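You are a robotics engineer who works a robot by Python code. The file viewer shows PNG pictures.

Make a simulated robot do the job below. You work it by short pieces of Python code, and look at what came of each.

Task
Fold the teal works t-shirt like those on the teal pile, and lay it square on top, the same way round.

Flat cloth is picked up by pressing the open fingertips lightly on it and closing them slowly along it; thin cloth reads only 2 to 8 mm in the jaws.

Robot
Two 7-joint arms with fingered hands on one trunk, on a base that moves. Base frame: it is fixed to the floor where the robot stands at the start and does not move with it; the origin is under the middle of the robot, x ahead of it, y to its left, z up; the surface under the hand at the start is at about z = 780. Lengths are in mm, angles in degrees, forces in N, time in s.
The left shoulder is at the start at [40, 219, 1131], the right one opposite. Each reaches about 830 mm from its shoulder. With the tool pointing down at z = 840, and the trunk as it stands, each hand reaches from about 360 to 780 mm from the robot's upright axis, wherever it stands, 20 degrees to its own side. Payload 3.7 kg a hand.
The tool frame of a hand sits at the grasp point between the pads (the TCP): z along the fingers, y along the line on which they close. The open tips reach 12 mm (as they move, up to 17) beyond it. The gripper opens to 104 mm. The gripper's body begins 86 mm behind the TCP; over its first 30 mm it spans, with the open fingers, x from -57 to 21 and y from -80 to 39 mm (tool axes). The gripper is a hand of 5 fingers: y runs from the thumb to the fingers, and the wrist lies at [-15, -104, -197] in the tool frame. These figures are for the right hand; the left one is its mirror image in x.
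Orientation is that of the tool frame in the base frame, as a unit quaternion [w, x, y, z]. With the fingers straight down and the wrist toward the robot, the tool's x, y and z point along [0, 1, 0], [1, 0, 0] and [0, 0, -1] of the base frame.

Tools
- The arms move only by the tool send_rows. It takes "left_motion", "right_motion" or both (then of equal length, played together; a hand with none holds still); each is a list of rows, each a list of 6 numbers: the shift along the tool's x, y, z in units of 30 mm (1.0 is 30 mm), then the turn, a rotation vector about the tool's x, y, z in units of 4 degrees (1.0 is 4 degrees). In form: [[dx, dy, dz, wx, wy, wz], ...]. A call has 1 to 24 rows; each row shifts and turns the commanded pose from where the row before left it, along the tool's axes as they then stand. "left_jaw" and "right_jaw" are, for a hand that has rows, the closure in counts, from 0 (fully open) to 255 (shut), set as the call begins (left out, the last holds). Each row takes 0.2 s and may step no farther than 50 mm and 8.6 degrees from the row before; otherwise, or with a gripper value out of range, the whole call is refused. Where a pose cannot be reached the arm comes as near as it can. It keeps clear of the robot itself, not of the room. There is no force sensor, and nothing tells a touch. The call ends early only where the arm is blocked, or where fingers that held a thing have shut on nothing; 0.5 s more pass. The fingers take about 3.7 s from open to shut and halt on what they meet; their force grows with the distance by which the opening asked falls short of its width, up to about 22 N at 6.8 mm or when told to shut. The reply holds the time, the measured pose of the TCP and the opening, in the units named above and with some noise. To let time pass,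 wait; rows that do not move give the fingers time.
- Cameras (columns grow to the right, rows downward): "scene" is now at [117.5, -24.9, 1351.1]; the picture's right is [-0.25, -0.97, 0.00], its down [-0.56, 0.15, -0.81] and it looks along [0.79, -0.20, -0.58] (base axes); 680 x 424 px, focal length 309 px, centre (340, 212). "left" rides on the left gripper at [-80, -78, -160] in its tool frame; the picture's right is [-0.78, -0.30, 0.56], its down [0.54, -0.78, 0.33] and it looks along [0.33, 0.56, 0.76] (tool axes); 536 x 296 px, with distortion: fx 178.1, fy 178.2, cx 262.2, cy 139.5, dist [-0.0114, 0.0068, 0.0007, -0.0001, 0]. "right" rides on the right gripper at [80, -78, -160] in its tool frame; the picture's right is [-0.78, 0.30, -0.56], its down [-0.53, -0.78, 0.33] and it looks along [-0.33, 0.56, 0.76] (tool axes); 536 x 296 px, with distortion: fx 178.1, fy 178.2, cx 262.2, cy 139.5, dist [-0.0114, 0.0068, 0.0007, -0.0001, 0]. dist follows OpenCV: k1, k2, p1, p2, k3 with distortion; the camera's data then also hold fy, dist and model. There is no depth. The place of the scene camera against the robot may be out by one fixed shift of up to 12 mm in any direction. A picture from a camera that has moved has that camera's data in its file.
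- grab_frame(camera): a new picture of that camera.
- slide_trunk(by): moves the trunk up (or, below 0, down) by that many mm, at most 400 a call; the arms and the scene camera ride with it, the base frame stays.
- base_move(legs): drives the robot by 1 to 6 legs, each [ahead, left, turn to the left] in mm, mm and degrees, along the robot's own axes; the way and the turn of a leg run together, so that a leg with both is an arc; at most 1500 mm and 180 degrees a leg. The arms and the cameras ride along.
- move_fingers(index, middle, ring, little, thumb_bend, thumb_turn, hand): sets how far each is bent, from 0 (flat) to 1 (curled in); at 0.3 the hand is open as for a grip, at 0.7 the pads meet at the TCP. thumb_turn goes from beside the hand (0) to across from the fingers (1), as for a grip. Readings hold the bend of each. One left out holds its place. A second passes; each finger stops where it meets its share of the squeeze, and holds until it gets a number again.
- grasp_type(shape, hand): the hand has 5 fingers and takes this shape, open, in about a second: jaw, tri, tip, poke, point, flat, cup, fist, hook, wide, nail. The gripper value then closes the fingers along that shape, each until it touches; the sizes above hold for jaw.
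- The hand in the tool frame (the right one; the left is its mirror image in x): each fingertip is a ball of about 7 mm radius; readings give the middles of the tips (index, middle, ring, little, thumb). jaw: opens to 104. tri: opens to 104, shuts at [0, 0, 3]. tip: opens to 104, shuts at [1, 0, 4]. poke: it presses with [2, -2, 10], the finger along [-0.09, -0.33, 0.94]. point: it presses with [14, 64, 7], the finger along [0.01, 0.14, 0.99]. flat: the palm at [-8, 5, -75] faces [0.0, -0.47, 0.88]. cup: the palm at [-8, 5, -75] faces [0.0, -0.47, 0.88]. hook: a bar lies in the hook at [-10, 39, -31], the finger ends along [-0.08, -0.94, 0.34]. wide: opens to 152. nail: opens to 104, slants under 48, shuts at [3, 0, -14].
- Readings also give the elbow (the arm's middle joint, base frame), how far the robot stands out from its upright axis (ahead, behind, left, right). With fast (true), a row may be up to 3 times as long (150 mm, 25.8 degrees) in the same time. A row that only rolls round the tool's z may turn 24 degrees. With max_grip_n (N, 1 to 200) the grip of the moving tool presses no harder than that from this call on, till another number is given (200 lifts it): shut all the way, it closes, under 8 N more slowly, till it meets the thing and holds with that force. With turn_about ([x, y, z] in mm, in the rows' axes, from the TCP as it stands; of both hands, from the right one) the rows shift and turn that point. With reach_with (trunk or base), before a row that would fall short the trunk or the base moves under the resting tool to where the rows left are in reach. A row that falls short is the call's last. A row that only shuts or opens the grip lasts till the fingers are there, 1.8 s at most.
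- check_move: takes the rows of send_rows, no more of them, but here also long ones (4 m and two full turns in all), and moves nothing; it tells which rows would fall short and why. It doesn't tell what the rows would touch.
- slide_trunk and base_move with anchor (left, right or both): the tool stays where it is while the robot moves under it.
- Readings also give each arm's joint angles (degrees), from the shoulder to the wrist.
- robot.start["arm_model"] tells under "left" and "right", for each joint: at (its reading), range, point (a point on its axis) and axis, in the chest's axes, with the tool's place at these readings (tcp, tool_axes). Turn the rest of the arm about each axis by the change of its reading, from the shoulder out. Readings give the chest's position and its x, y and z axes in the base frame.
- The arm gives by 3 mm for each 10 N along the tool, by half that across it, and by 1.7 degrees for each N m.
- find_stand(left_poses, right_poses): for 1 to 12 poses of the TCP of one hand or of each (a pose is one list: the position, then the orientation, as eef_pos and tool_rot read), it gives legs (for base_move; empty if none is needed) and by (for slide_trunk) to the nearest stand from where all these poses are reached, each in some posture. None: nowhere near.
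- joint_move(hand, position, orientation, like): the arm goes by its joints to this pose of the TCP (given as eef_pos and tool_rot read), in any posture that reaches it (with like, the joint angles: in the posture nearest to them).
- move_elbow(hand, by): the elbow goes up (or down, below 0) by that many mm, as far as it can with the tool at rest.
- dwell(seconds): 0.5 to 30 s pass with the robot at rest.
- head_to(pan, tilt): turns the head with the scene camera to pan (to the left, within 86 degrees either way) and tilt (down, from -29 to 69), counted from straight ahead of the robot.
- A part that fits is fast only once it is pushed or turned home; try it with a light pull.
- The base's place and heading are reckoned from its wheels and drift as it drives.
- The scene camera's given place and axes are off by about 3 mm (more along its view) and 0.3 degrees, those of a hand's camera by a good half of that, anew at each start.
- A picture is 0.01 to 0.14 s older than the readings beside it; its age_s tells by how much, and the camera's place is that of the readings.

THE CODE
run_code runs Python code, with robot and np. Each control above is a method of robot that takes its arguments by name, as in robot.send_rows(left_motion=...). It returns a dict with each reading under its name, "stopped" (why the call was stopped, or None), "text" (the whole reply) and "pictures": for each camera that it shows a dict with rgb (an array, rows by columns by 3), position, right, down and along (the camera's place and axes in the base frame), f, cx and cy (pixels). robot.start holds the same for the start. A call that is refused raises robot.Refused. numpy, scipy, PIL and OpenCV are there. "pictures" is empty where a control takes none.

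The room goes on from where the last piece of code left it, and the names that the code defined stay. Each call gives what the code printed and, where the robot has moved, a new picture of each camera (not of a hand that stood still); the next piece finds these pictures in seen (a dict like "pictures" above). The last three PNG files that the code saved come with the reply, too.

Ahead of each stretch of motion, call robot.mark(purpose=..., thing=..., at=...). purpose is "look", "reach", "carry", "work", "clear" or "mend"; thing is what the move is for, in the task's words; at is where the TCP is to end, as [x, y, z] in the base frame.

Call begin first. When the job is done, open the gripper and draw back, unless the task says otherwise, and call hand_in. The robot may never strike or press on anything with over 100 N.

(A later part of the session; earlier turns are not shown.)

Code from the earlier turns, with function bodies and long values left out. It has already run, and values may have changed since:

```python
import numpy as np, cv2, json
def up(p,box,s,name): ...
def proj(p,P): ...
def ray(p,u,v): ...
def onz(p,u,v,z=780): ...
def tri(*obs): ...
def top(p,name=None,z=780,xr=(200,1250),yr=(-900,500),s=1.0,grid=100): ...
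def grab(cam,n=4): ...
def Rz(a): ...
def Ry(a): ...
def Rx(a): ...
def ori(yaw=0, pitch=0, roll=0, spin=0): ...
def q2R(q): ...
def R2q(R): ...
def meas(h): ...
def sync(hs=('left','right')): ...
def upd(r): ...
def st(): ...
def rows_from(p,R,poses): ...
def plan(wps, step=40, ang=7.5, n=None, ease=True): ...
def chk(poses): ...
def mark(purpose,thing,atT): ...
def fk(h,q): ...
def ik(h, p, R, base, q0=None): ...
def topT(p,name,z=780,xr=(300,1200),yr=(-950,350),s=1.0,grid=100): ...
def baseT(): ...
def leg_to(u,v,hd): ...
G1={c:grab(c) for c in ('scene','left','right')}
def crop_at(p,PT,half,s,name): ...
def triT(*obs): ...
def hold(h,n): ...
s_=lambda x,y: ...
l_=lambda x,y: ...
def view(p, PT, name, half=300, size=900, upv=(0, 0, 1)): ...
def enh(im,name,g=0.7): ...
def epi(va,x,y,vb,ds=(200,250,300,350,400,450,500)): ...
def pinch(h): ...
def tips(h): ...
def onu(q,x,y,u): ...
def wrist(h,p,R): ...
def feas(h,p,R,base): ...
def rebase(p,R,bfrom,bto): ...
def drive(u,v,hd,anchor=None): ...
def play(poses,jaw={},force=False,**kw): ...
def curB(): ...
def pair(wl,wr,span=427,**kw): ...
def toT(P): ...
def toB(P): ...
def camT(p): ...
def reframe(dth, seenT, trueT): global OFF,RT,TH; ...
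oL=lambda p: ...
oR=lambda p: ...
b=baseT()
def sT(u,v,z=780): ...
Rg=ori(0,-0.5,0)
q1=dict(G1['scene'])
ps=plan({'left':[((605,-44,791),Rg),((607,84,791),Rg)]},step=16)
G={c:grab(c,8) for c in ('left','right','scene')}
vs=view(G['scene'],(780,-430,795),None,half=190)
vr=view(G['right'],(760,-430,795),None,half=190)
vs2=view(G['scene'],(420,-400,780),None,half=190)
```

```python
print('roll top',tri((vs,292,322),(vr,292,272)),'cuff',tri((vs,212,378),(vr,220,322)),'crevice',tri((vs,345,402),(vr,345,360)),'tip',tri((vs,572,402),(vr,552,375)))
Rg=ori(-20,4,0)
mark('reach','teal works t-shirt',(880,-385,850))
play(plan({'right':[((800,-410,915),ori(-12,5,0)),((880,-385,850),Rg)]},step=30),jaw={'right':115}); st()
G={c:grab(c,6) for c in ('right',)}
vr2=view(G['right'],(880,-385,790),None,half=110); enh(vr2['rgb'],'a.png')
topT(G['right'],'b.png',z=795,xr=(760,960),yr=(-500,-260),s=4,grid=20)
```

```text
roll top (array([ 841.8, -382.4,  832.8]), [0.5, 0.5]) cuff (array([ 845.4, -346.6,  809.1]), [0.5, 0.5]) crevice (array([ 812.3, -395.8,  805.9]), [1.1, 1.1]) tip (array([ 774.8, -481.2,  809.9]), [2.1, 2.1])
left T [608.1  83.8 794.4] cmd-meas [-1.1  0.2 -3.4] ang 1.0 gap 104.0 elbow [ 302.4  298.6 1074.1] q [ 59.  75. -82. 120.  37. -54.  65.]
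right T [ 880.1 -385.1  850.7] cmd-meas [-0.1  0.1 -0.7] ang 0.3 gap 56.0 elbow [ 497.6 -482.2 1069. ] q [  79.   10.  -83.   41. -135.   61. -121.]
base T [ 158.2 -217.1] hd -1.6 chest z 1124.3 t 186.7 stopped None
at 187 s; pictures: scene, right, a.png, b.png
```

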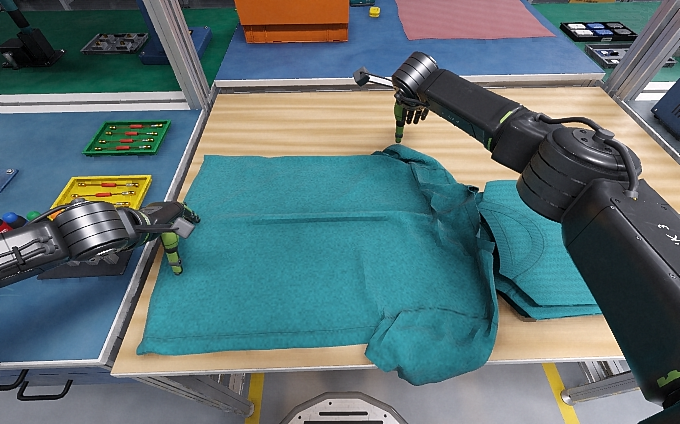

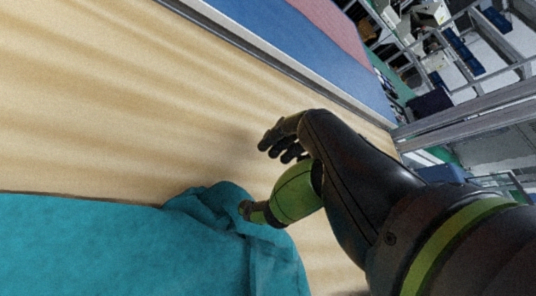

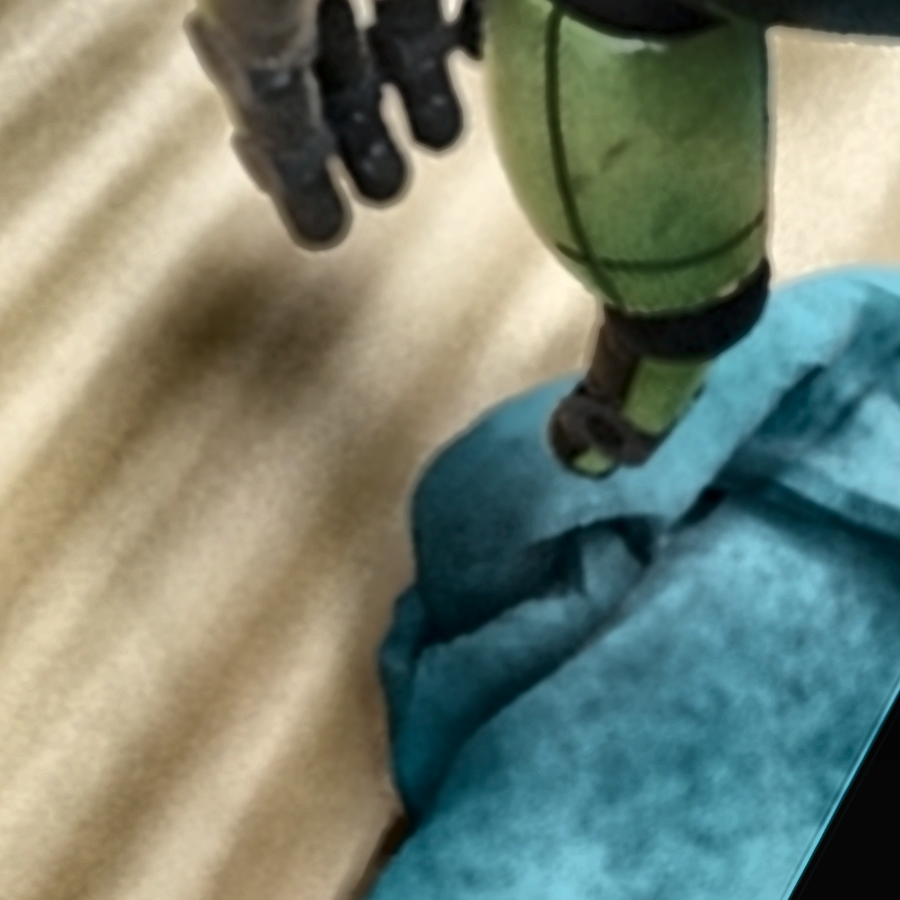

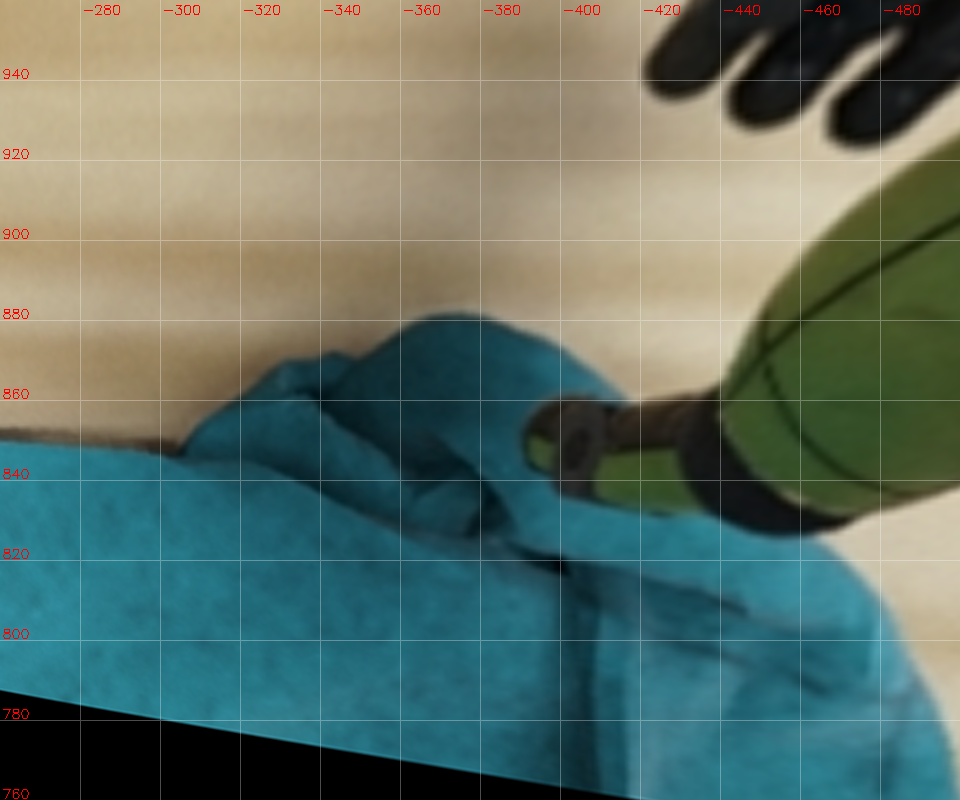

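```python
Rg=ori(-18,0,0); tg=np.array([862,-371,800.])
mark('reach','teal works t-shirt',tg)
play(plan({'right':[((864,-372,848),Rg),(tg,Rg)]},step=14,ang=4),jaw={'right':135}); st()
G={c:grab(c,4) for c in ('right',)}
vr2=view(G['right'],tg,None,half=90); enh(vr2['rgb'],'a.png')
play({'right':[(tg+[0,0,-3],Rg)]*11},jaw={'right':255}); print(pinch('right')); st()
G={c:grab(c,4) for c in ('right',)}
vr2=view(G['right'],tg,None,half=90); enh(vr2['rgb'],'b.png')
```

```text
left T [608.5  83.7 794.5] cmd-meas [-1.5  0.3 -3.5] ang 1.3 gap 104.0 elbow [ 302.4  298.6 1074.1] q [ 59.  75. -82. 120.  36. -54.  65.]
right T [ 861.8 -371.4  800.4] cmd-meas [ 0.2  0.4 -0.4] ang 0.2 gap 49.2 elbow [ 493.8 -476.8 1048.2] q [  76.    9.  -84.   40. -133.   58. -122.]
base T [ 158.2 -217.1] hd -1.6 chest z 1124.3 t 188.5 stopped None
(array([14.1, 16.7, 28.3]), 12.9)
left T [608.4  83.8 794.5] cmd-meas [-1.4  0.2 -3.5] ang 1.3 gap 104.0 elbow [ 302.4  298.6 1074.1] q [ 59.  75. -82. 120.  36. -54.  65.]
right T [ 861.5 -370.9  797.5] cmd-meas [ 0.5 -0.1 -0.5] ang 0.2 gap 0.0 elbow [ 493.4 -475.6 1045.9] q [  75.    9.  -84.   39. -133.   58. -122.]
base T [ 158.2 -217.1] hd -1.6 chest z 1124.3 t 191.2 stopped None
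at 191 s; pictures: scene, right, a.png, b.png
```

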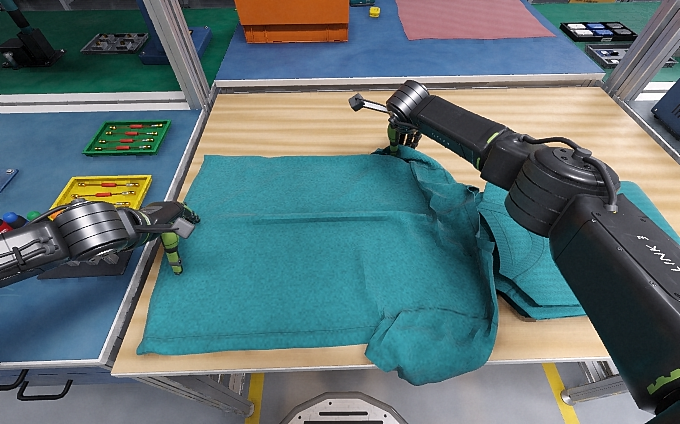

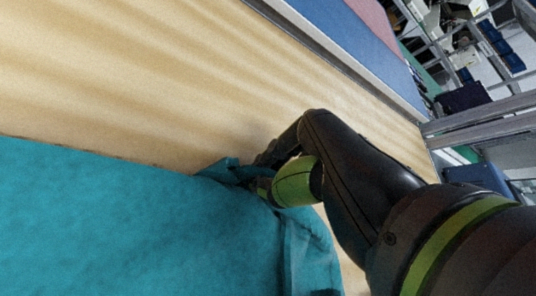

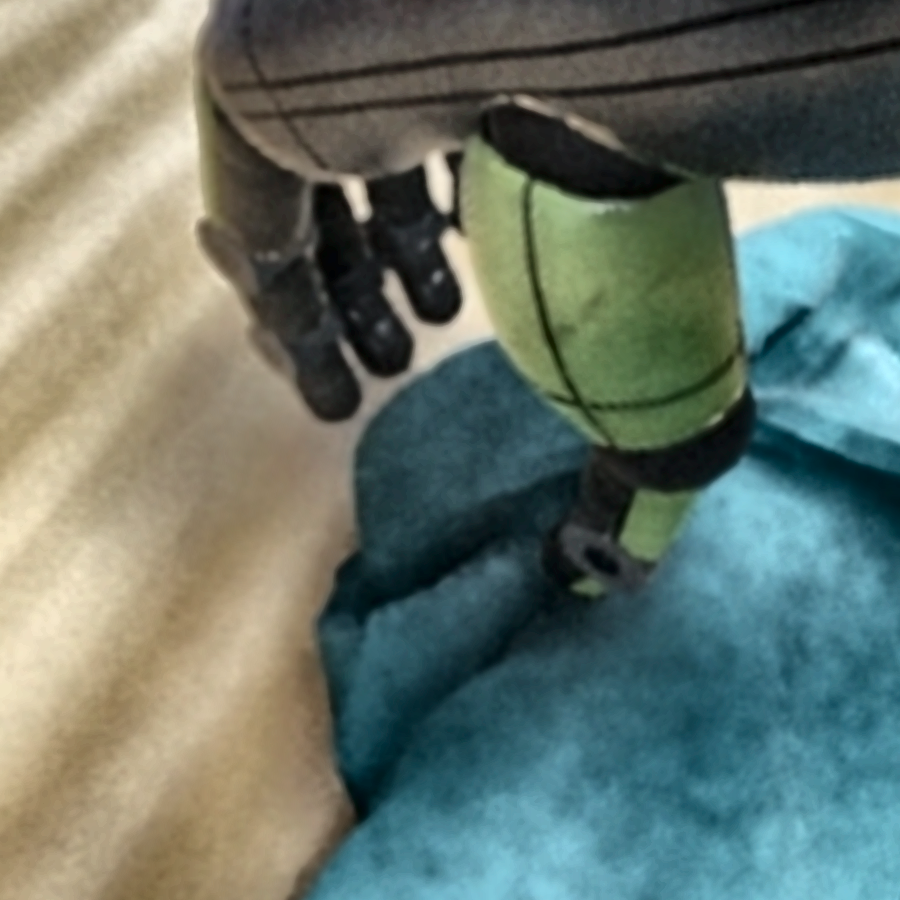

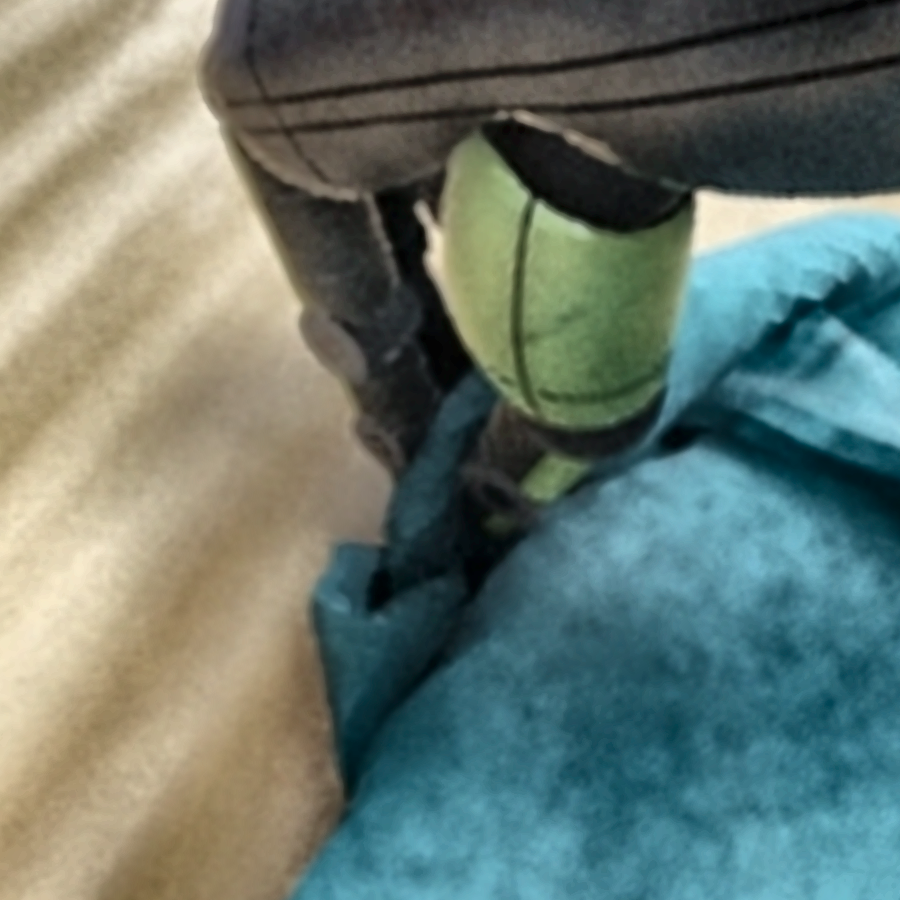

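```python
mark('work','teal works t-shirt',(955,-440,860))
play(plan({'right':[((895,-392,830),ori(-15,10,0)),((955,-440,860),ori(-10,26,0))]},step=15,ang=4)); st(); print(pinch('right'))
G={c:grab(c,6) for c in ('right','scene','left')}
topT(G['scene'],'a.png',xr=(300,1100),yr=(-750,200),s=1.3)
vr2=view(G['right'],(850,-420,800),None,half=200); enh(vr2['rgb'],'b.png')
```

```text
left T [608.6  82.2 794.3] cmd-meas [-1.6  1.8 -3.3] ang 1.2 gap 102.0 elbow [ 302.4  298.6 1074.1] q [ 59.  75. -82. 120.  37. -53.  65.]
right T [ 953.7 -437.9  860.1] cmd-meas [ 1.3 -2.1 -0.1] ang 0.4 gap 0.0 elbow [ 494.  -490.7 1053.8] q [  77.   12.  -88.   31. -150.   30. -116.]
base T [ 158.2 -217.1] hd -1.6 chest z 1124.3 t 193.7 stopped None
(array([13.6, 16.5, 28.6]), 11.7)
at 194 s; pictures: scene, right, left, a.png, b.png
```

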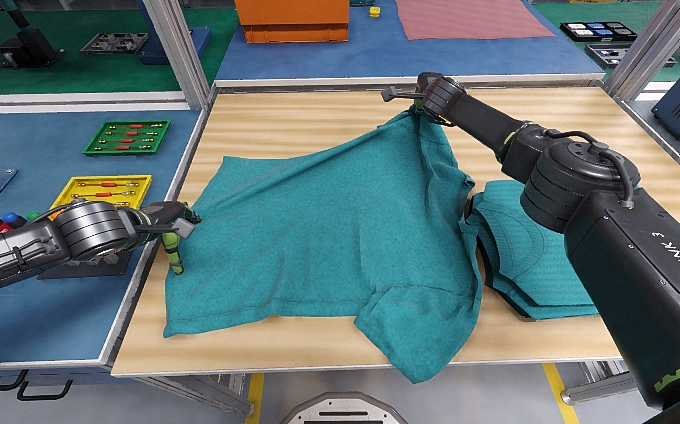

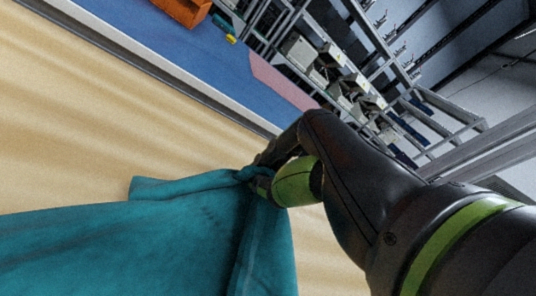

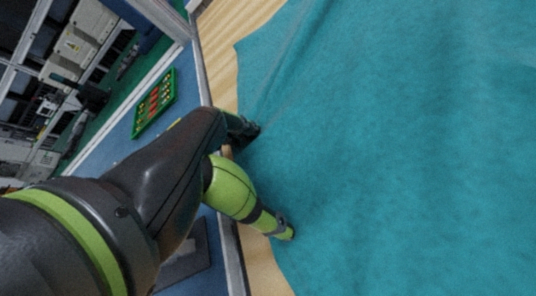

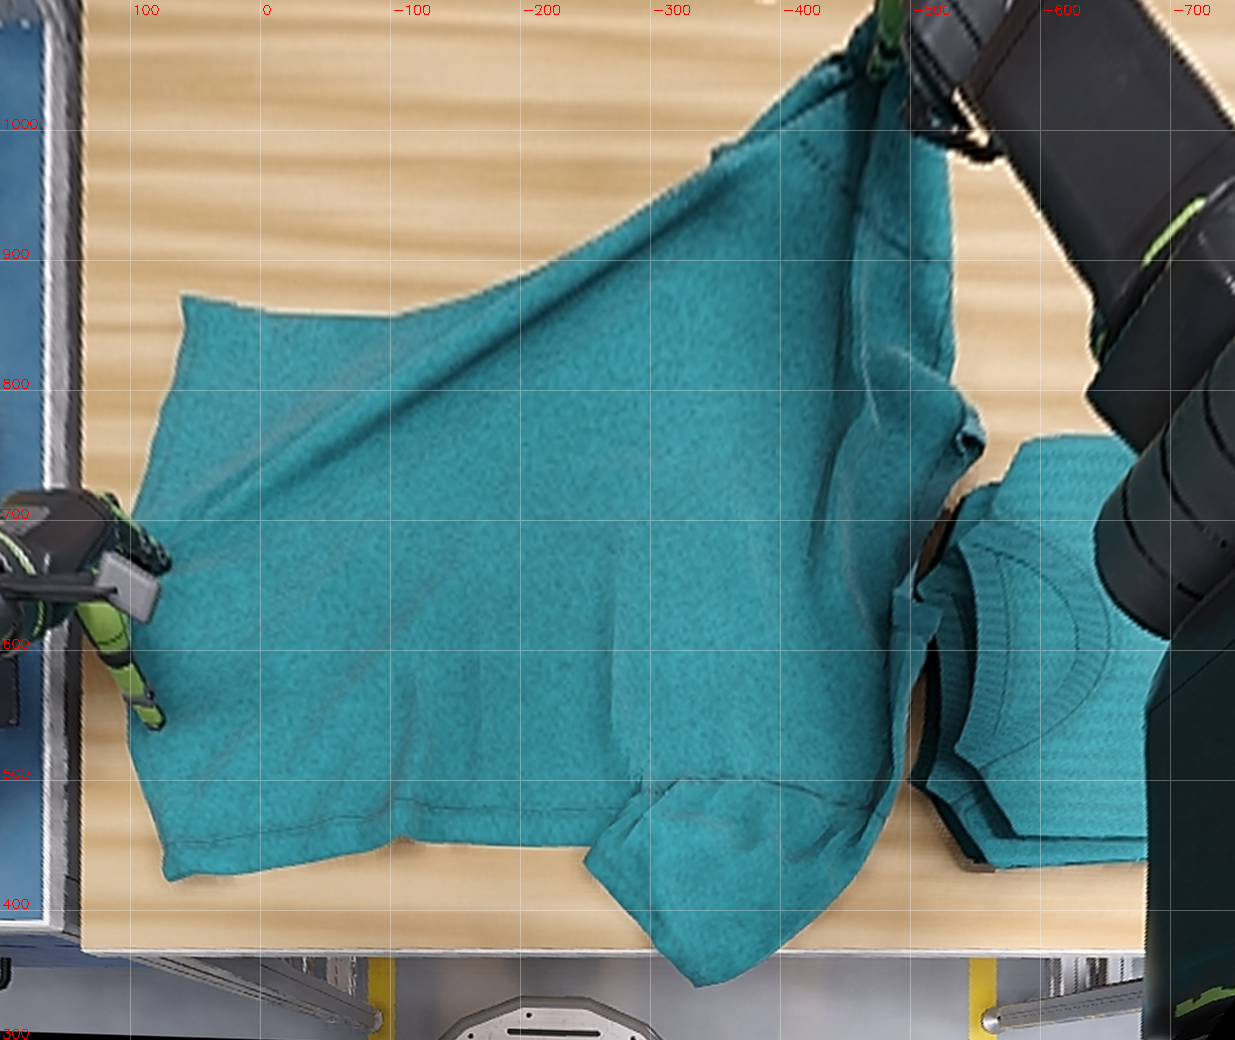

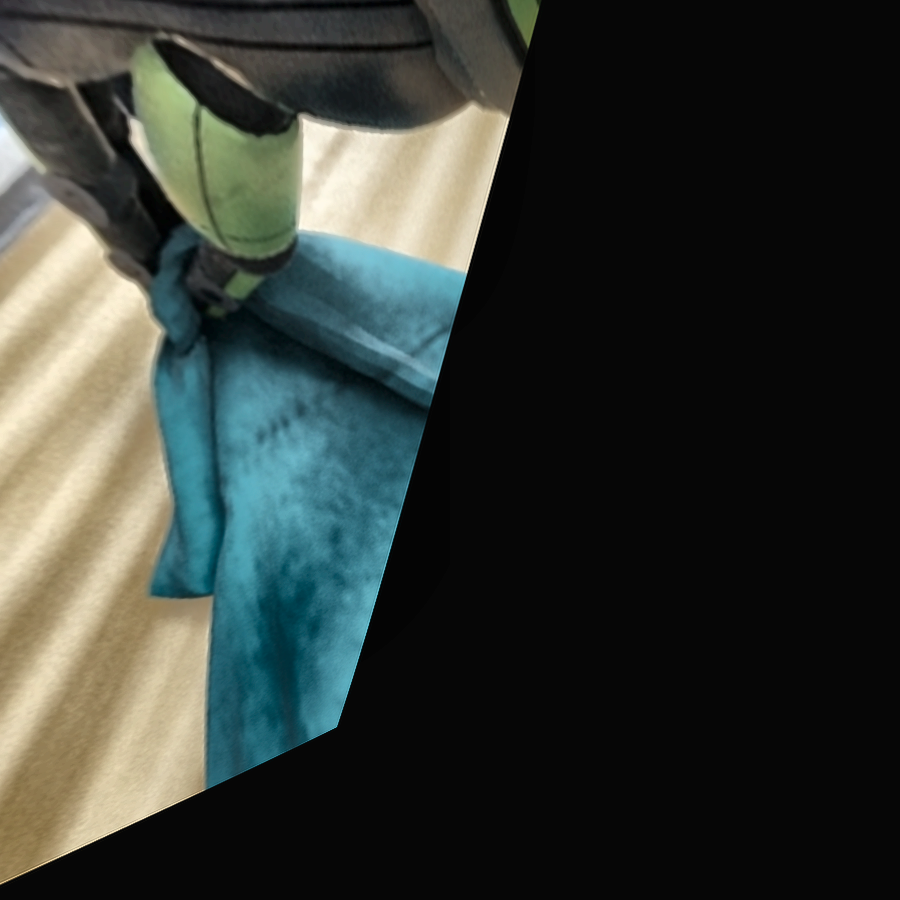

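```python
Rg=ori(-8,1,0)
mark('reach','teal works t-shirt',(848,36,830))
ps=plan({'right':[((945,-436,866),ori(-10,24,0)),((925,-428,872),ori(-8,20,0)),((915,-425,875),ori(-8,18,0))],
         'left':[((615,82,830),ori(0,0,0)),((760,55,865),ori(-5,1,0)),((848,36,832),Rg)]},step=26)
play(ps,jaw={'left':145}); st(); print(pinch('right'))
G={c:grab(c,6) for c in ('right','scene','left')}
topT(G['scene'],'a.png',xr=(300,1100),yr=(-750,200),s=1.3)
topT(G['left'],'b.png',z=783,xr=(760,940),yr=(-100,120),s=4,grid=20); print(tips('left'))
```

```text
left T [848.1  36.1 831.6] cmd-meas [-0.1 -0.1  0.4] ang 0.3 gap 43.0 elbow [ 465.7  166.5 1056.9] q [ 74.  37. -78.  60.  65. -49.  21.]
right T [ 915.4 -425.2  874.7] cmd-meas [-0.4  0.2  0.3] ang 0.3 gap 0.0 elbow [ 485.2 -535.9 1073. ] q [  80.   20.  -88.   50. -141.   43. -122.]
base T [ 158.2 -217.1] hd -1.6 chest z 1125.1 t 197.4 stopped None
(array([13.6, 16.5, 28.6]), 11.7)
[[876.4  25.7 828.4]
 [879.   42.4 828.3]
 [881.2  58.2 831.5]
 [884.8  73.  843.8]
 [818.3  40.  827.9]]
at 197 s; pictures: scene, right, left, a.png, b.png
```

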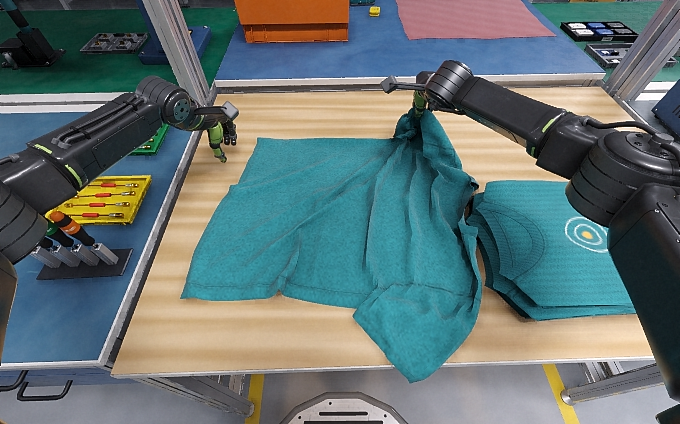

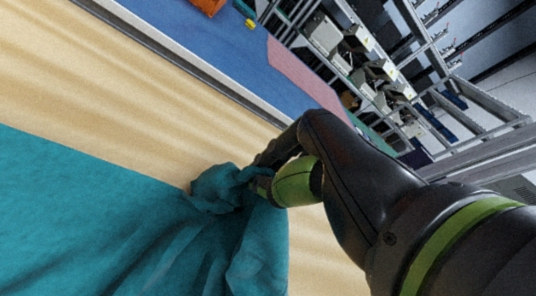

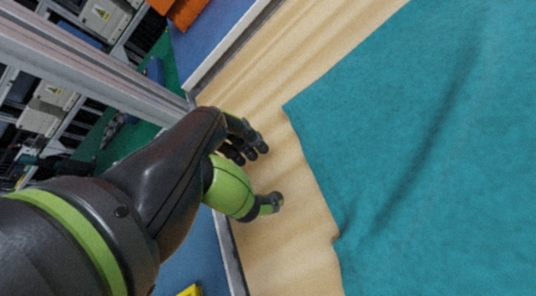

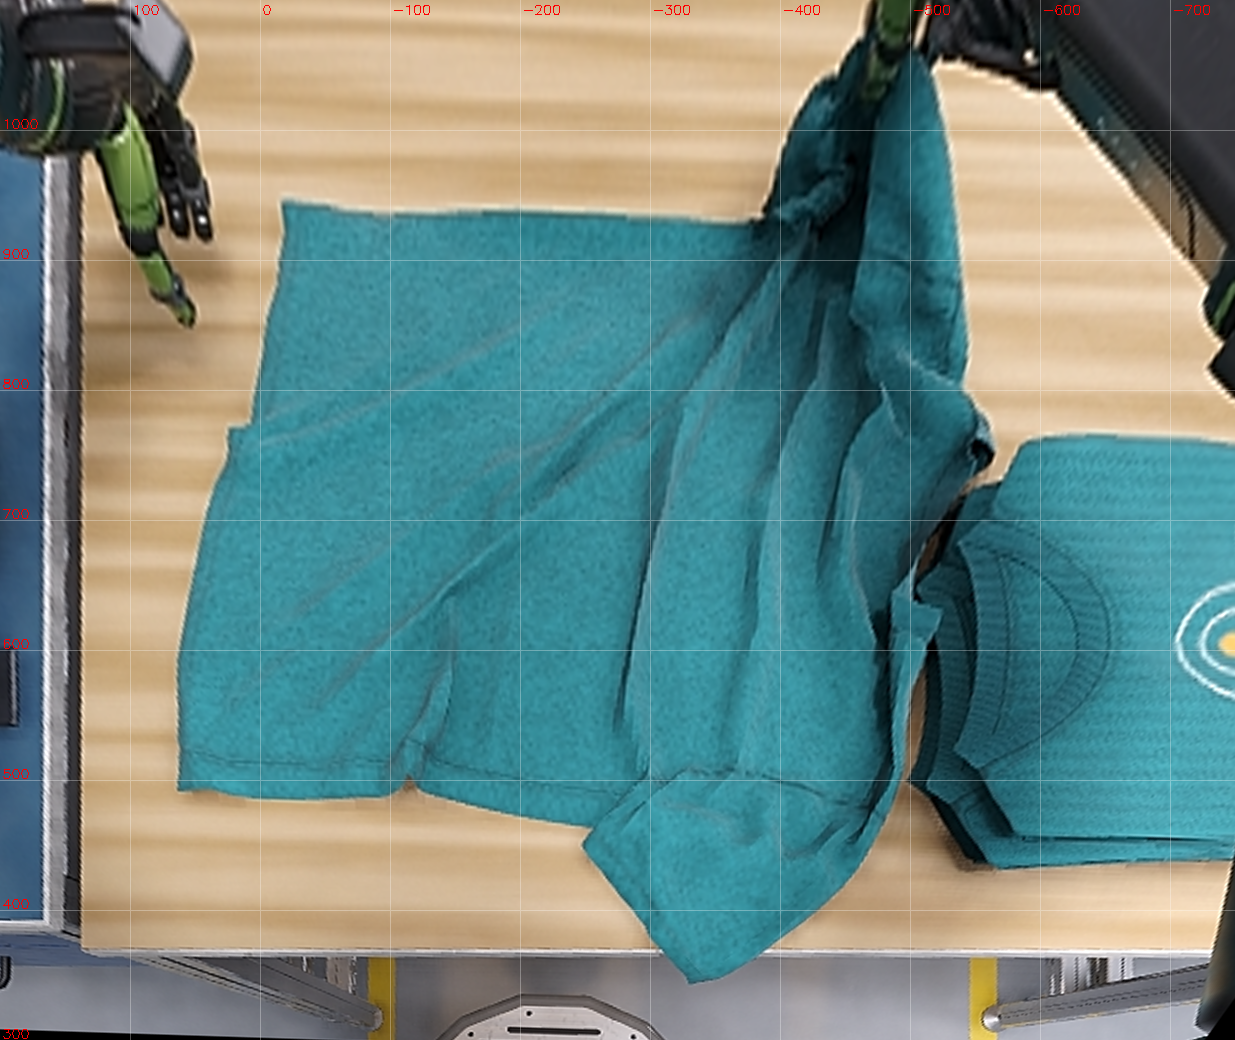

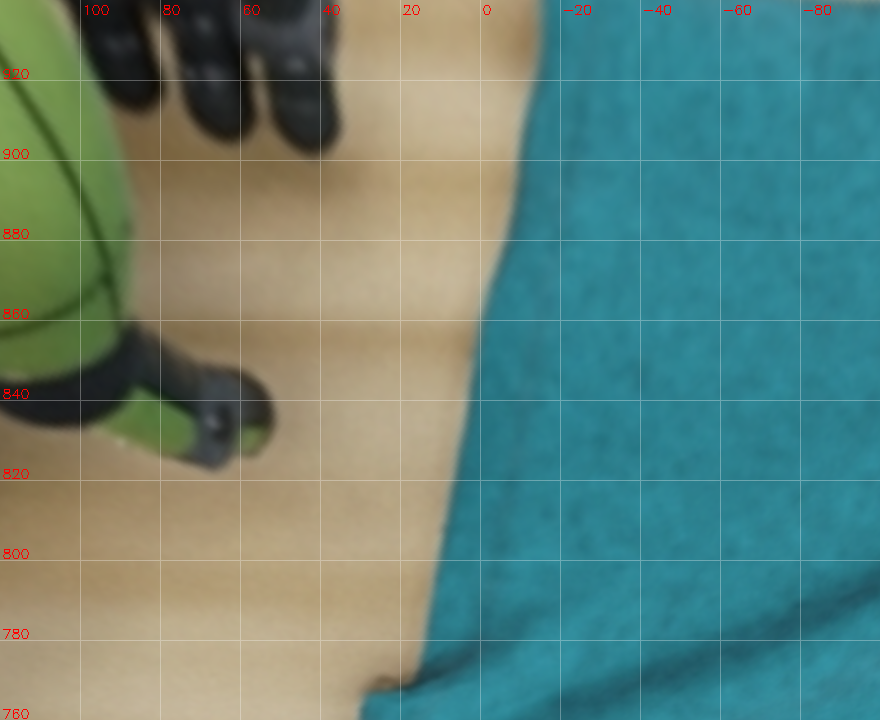

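```python
Rg=ori(-5,1,0)
mark('mend','teal works t-shirt',(842,70,791))
ps=plan({'left':[((858,-22,815),Rg),((858,-28,791),Rg)],'right':[((925,-420,850),ori(-8,18,0)),((905,-420,812),ori(-8,14,0))]},step=14)
play(ps); st()
ps=plan({'left':[((842,70,791),ori(2,1,0))]},step=14)
play(ps); st()
G={c:grab(c,6) for c in ('right','scene','left')}
topT(G['scene'],'a.png',xr=(300,1100),yr=(-750,200),s=1.3)
```

```text
left T [858.7 -28.1 796.2] cmd-meas [-0.7  0.1 -5.2] ang 0.4 gap 45.8 elbow [ 486.6  116.9 1042. ] q [ 73.  27. -82.  53.  58. -47.  32.]
right T [ 905.1 -421.   811.6] cmd-meas [-0.1  1.   0.4] ang 0.3 gap 0.0 elbow [ 485.9 -516.3 1046.1] q [  75.   16.  -89.   42. -140.   39. -123.]
base T [ 158.2 -217.1] hd -1.6 chest z 1125.3 t 199.7 stopped None
left T [843.2  67.7 796. ] cmd-meas [-1.2  2.3 -5. ] ang 0.4 gap 46.2 elbow [ 457.8  171.9 1044.9] q [ 72.  38. -81.  59.  58. -46.  34.]
right T [ 905.2 -420.9  811.7] cmd-meas [-0.2  0.9  0.3] ang 0.3 gap 0.0 elbow [ 485.9 -516.3 1046.1] q [  75.   16.  -89.   42. -140.   39. -123.]
base T [ 158.2 -217.1] hd -1.6 chest z 1125.2 t 202.2 stopped None
at 202 s; pictures: scene, right, left, a.png
```

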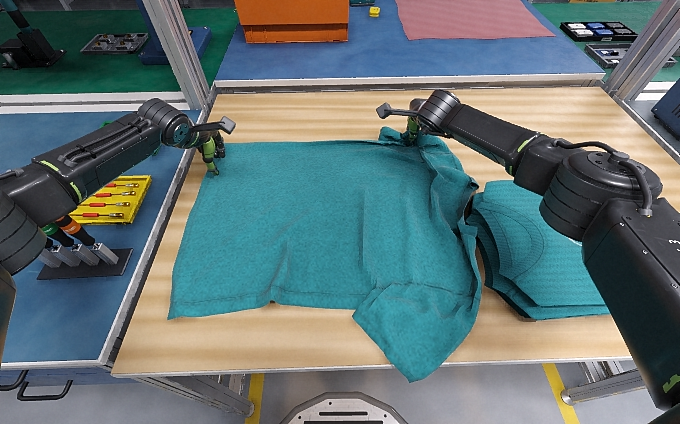

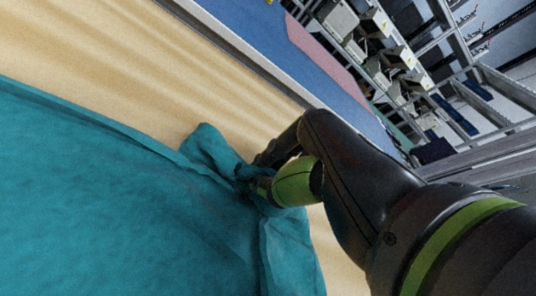

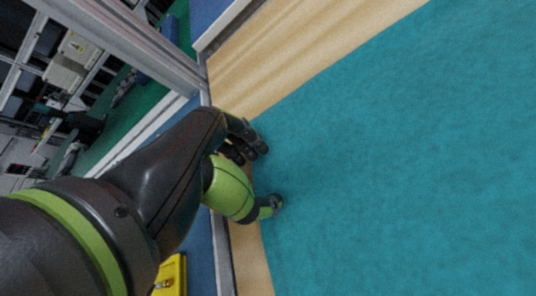

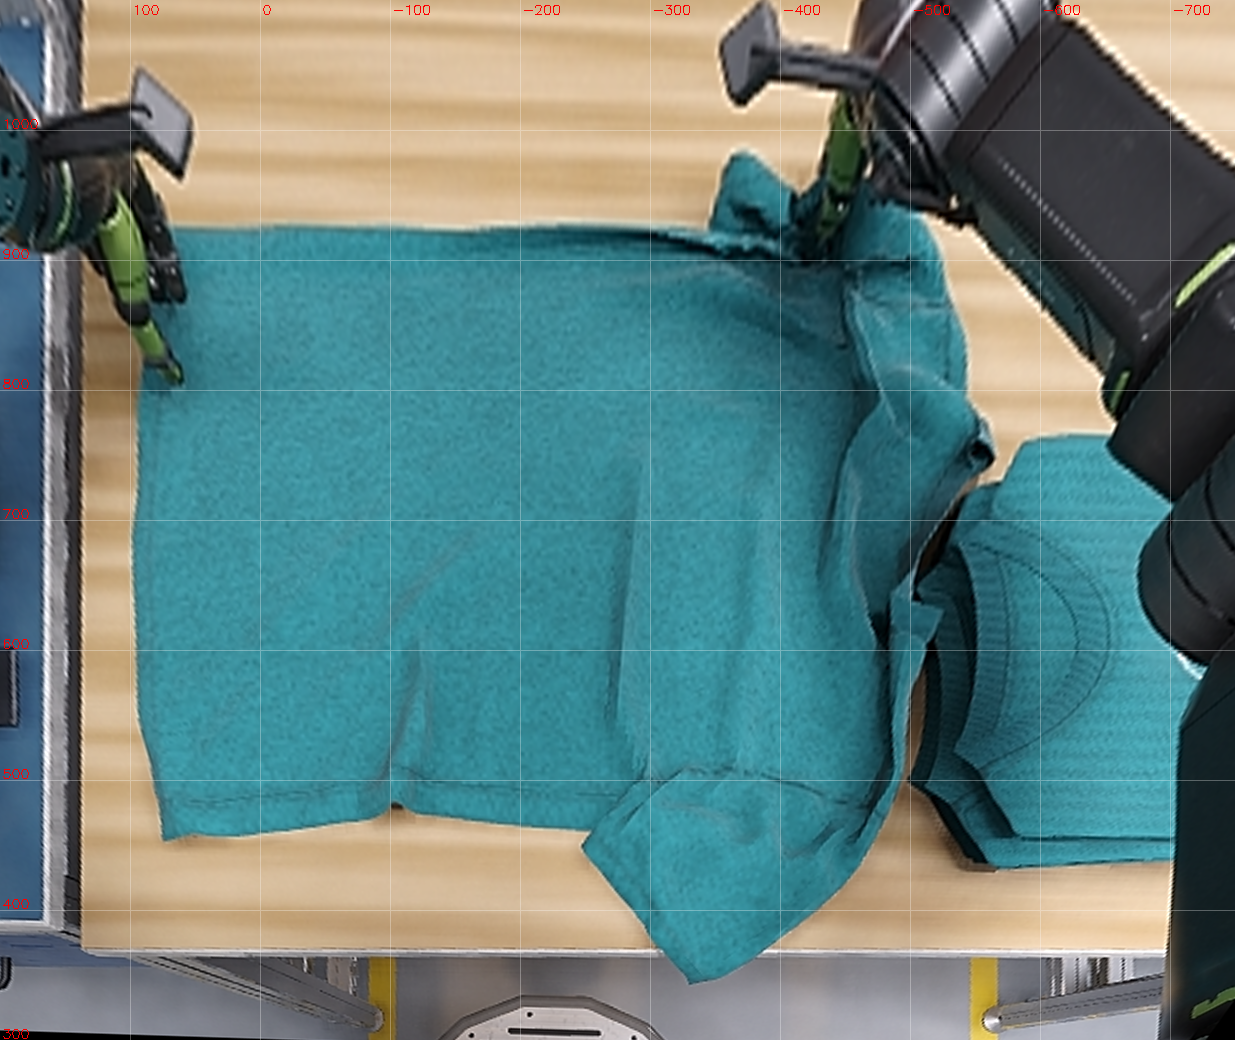

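```python
mark('clear','teal works t-shirt',(860,-430,900))
play({'right':hold('right',5)},jaw={'right':130})
play(plan({'right':[((900,-421,860),ori(-6,12,0)),((860,-430,900),ori(0,8,0))]},step=22)); st()
G={c:grab(c,6) for c in ('right','scene')}
topT(G['scene'],'a.png',xr=(300,1100),yr=(-750,200),s=1.3)
vr=view(G['right'],(900,-420,790),None,half=170); enh(vr['rgb'],'b.png')
vs=view(G['scene'],(900,-420,790),None,half=170); enh(vs['rgb'],'c.png')
```

```text
left T [843.3  68.3 796.2] cmd-meas [-1.3  1.7 -5.2] ang 0.4 gap 44.2 elbow [ 458.1  172.8 1045.1] q [ 72.  38. -81.  59.  58. -46.  34.]
right T [ 859.3 -430.6  900.3] cmd-meas [ 0.7  0.6 -0.3] ang 0.3 gap 50.8 elbow [ 468.3 -583.3 1091.1] q [  83.   29.  -84.   63. -125.   53. -138.]
base T [ 158.2 -217.1] hd -1.6 chest z 1124.3 t 206.4 stopped None
at 206 s; pictures: scene, right, a.png, b.png, c.png
```

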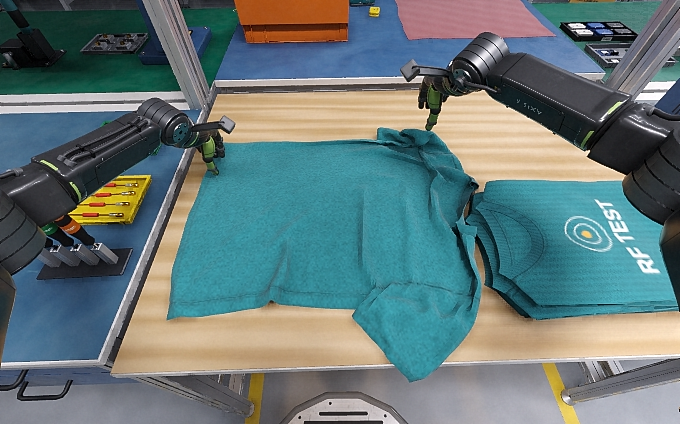

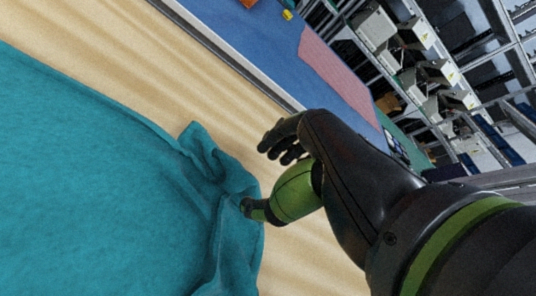

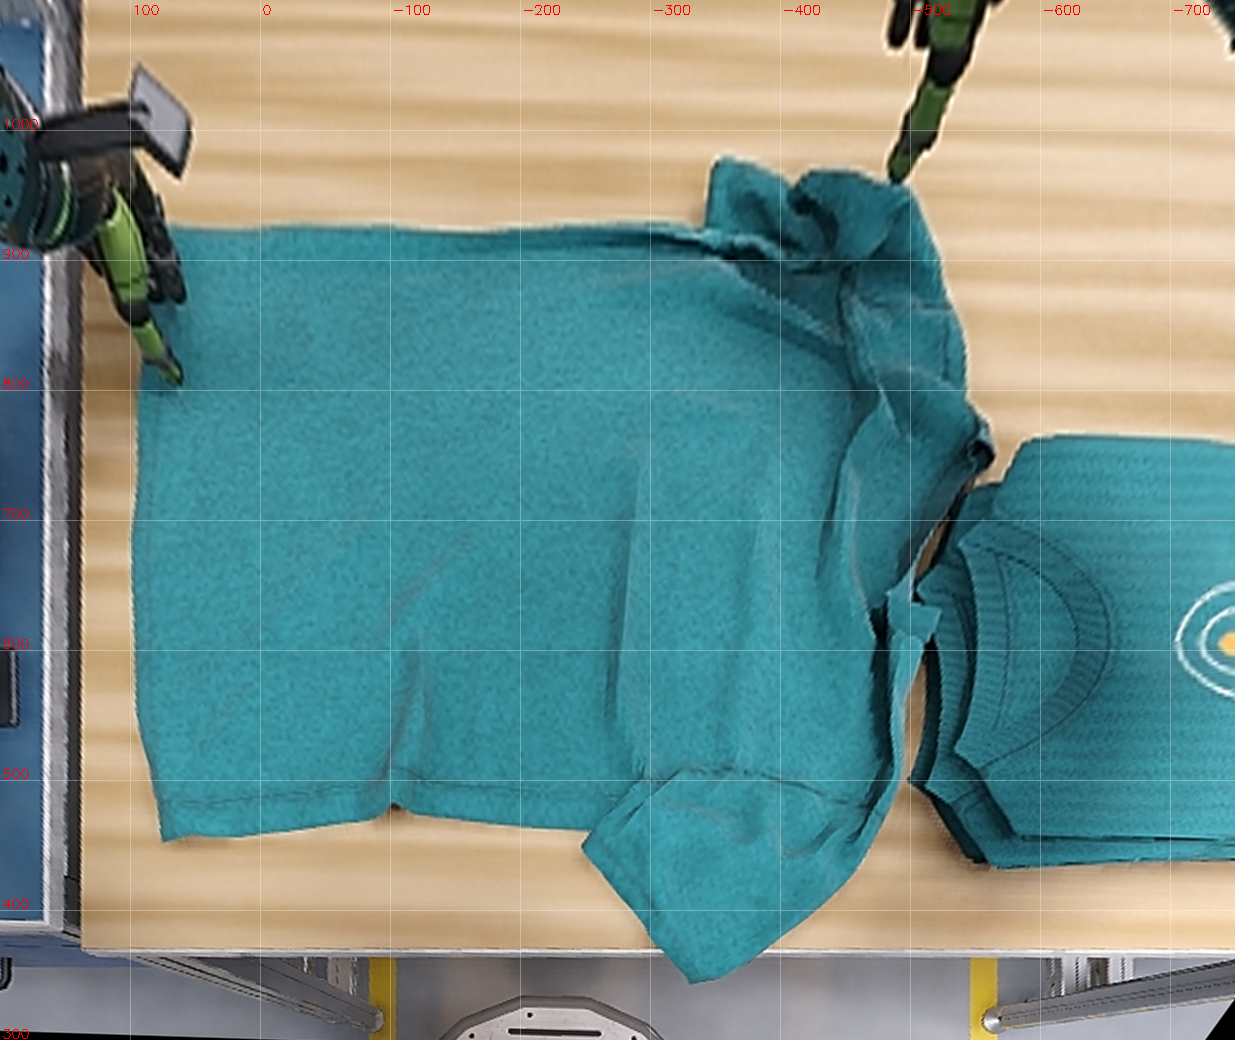

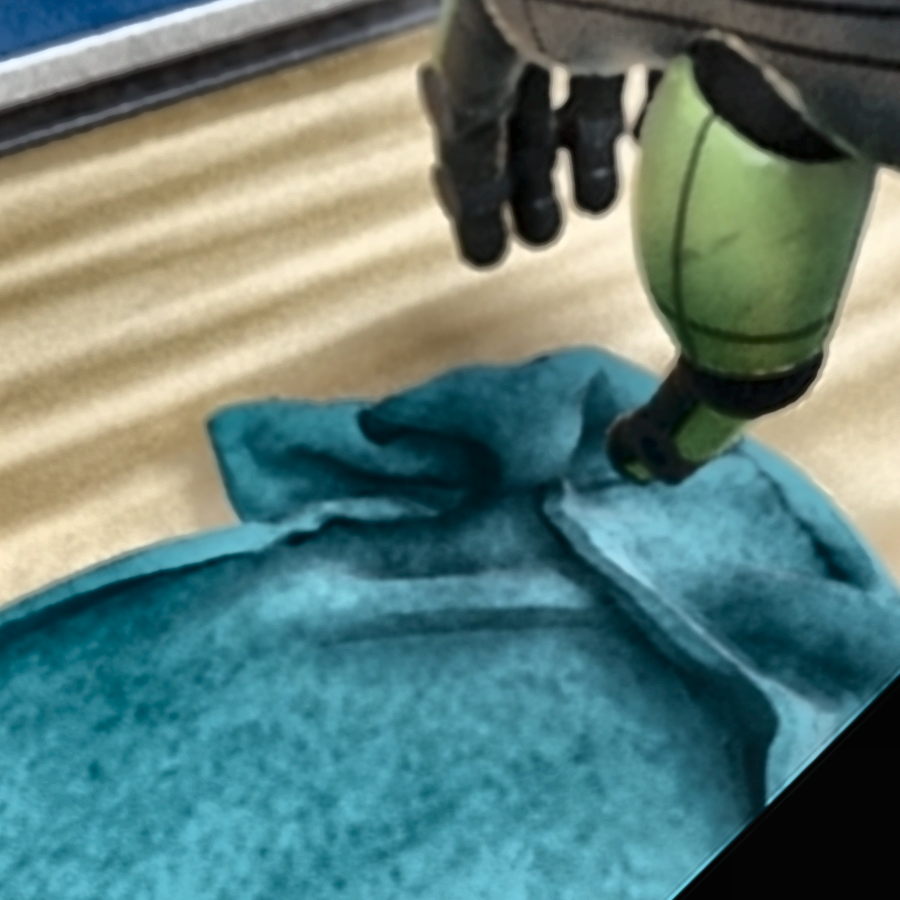

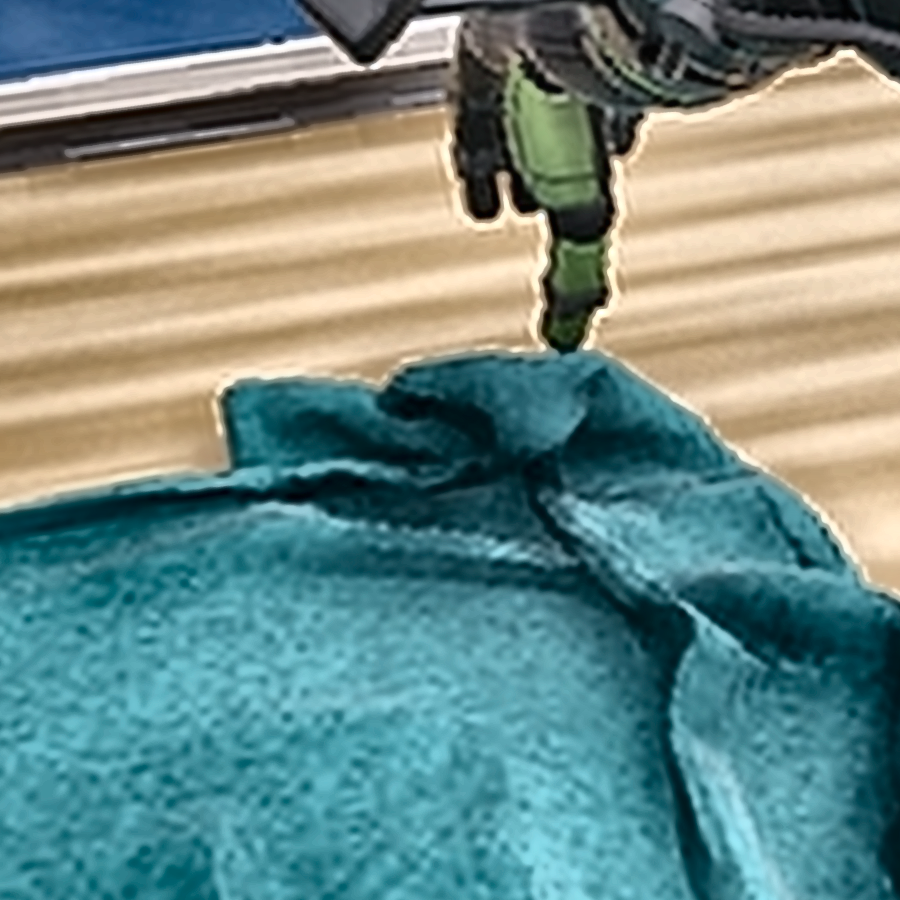

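```python
print('cuff top corner',tri((vr,365,418),(vs,385,392)),'under corner',tri((vr,212,420),(vs,225,392)),'ridge',tri((vr,585,350),(vs,595,352)),'tip',tri((vr,748,452),(vs,760,478)))
mark('reach','teal works t-shirt',(900,72,830))
play(plan({'left':[((850,68,815),ori(0,0,0)),((868,68,832),ori(-4,0,0))],'right':[((895,-405,870),ori(-5,14,0))]},step=16),jaw={'left':140,'right':140})
b=baseT(); drive(b[0]+27,b[1],b[2]); st()
G={c:grab(c,6) for c in ('right','scene','left')}
topT(G['left'],'b.png',z=783,xr=(800,980),yr=(-60,160),s=4,grid=20); print(tips('left'))
topT(G['right'],'c.png',z=795,xr=(830,1030),yr=(-520,-280),s=4,grid=20); print(tips('right'))
vr2=view(G['right'],(930,-400,790),None,half=110); enh(vr2['rgb'],'a.png')
```

```text
cuff top corner (array([ 911.7, -395.4,  814.3]), [2.7, 2.7]) under corner (array([ 945.9, -344.5,  801.3]), [0.2, 0.2]) ridge (array([ 896.8, -474. ,  824.8]), [2.0, 2.0]) tip (array([ 848.4, -522.6,  789.4]), [2.4, 2.4])
Traceback (most recent call last):
  File "code76", line 4, in <module>
    play(plan({'left':[((850,68,815),ori(0,0,0)),((868,68,832),ori(-4,0,0))],'right':[((895,-405,870),ori(-5,14,0))]},step=16),jaw={'left':140,'right':140})
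         ~~~~^^^^^^^^^^^^^^^^^^^^^^^^^^^^^^^^^^^^^^^^^^^^^^^^^^^^^^^^^^^^^^^^^^^^^^^^^^^^^^^^^^^^^^^^^^^^^^^^^^^^^^^^^^^^^^^^^
  File "code5", line 38, in plan
    d=[max(max(np.linalg.norm(P[h][i+1]-P[h][i])/step,np.degrees(Rot.from_matrix(Rs[h][i].T@Rs[h][i+1]).magnitude())/ang,1e-3) for h in wps) for i in range(K)]
       ~~~^^^^^^^^^^^^^^^^^^^^^^^^^^^^^^^^^^^^^^^^^^^^^^^^^^^^^^^^^^^^^^^^^^^^^^^^^^^^^^^^^^^^^^^^^^^^^^^^^^^^^^^^^^^^^^^^^^^^^^^^^^^^^^^^^^
  File "code5", line 38, in <genexpr>
    d=[max(max(np.linalg.norm(P[h][i+1]-P[h][i])/step,np.degrees(Rot.from_matrix(Rs[h][i].T@Rs[h][i+1]).magnitude())/ang,1e-3) for h in wps) for i in range(K)]
                              ~~~~^^^^^
IndexError: list index out of range
at 206 s; pictures: none, as the robot has not moved
```

```python
play(plan({'left':[((850,68,815),ori(0,0,0)),((868,68,832),ori(-4,0,0))],'right':[((878,-415,888),ori(-3,11,0)),((895,-400,868),ori(-5,14,0))]},step=16),jaw={'left':140,'right':140})
b=baseT(); drive(b[0]+27,b[1],b[2]); st()
G={c:grab(c,6) for c in ('right','scene','left')}
topT(G['left'],'b.png',z=783,xr=(800,980),yr=(-60,160),s=4,grid=20); print(tips('left'))
topT(G['right'],'c.png',z=800,xr=(830,1030),yr=(-520,-280),s=4,grid=20); print(tips('right'))
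vr2=view(G['right'],(930,-400,790),None,half=110); enh(vr2['rgb'],'a.png')
```

```text
left T [894.4  68.3 832.1] cmd-meas [0. 0. 0.] ang 0.0 gap 47.2 elbow [ 501.2  153.2 1060. ] q [ 76.  34. -78.  49.  68. -49.  17.]
right T [ 921.6 -399.7  867.1] cmd-meas [0. 0. 0.] ang 0.0 gap 47.0 elbow [ 510.5 -538.6 1070. ] q [  79.   20.  -86.   54. -138.   47. -125.]
base T [ 182.4 -216.1] hd -1.8 chest z 1124.2 t 210.0 stopped None
[[925.1  60.4 828. ]
 [926.   77.3 827.8]
 [926.5  93.3 833.4]
 [930.2 108.9 844.3]
 [862.   70.3 829. ]]
[[ 952.  -396.2  870.4]
 [ 951.8 -413.2  870.6]
 [ 948.9 -429.1  874.4]
 [ 947.  -444.2  886.4]
 [ 891.9 -397.1  856.9]]
at 210 s; pictures: scene, right, left, b.png, c.png, a.png
```

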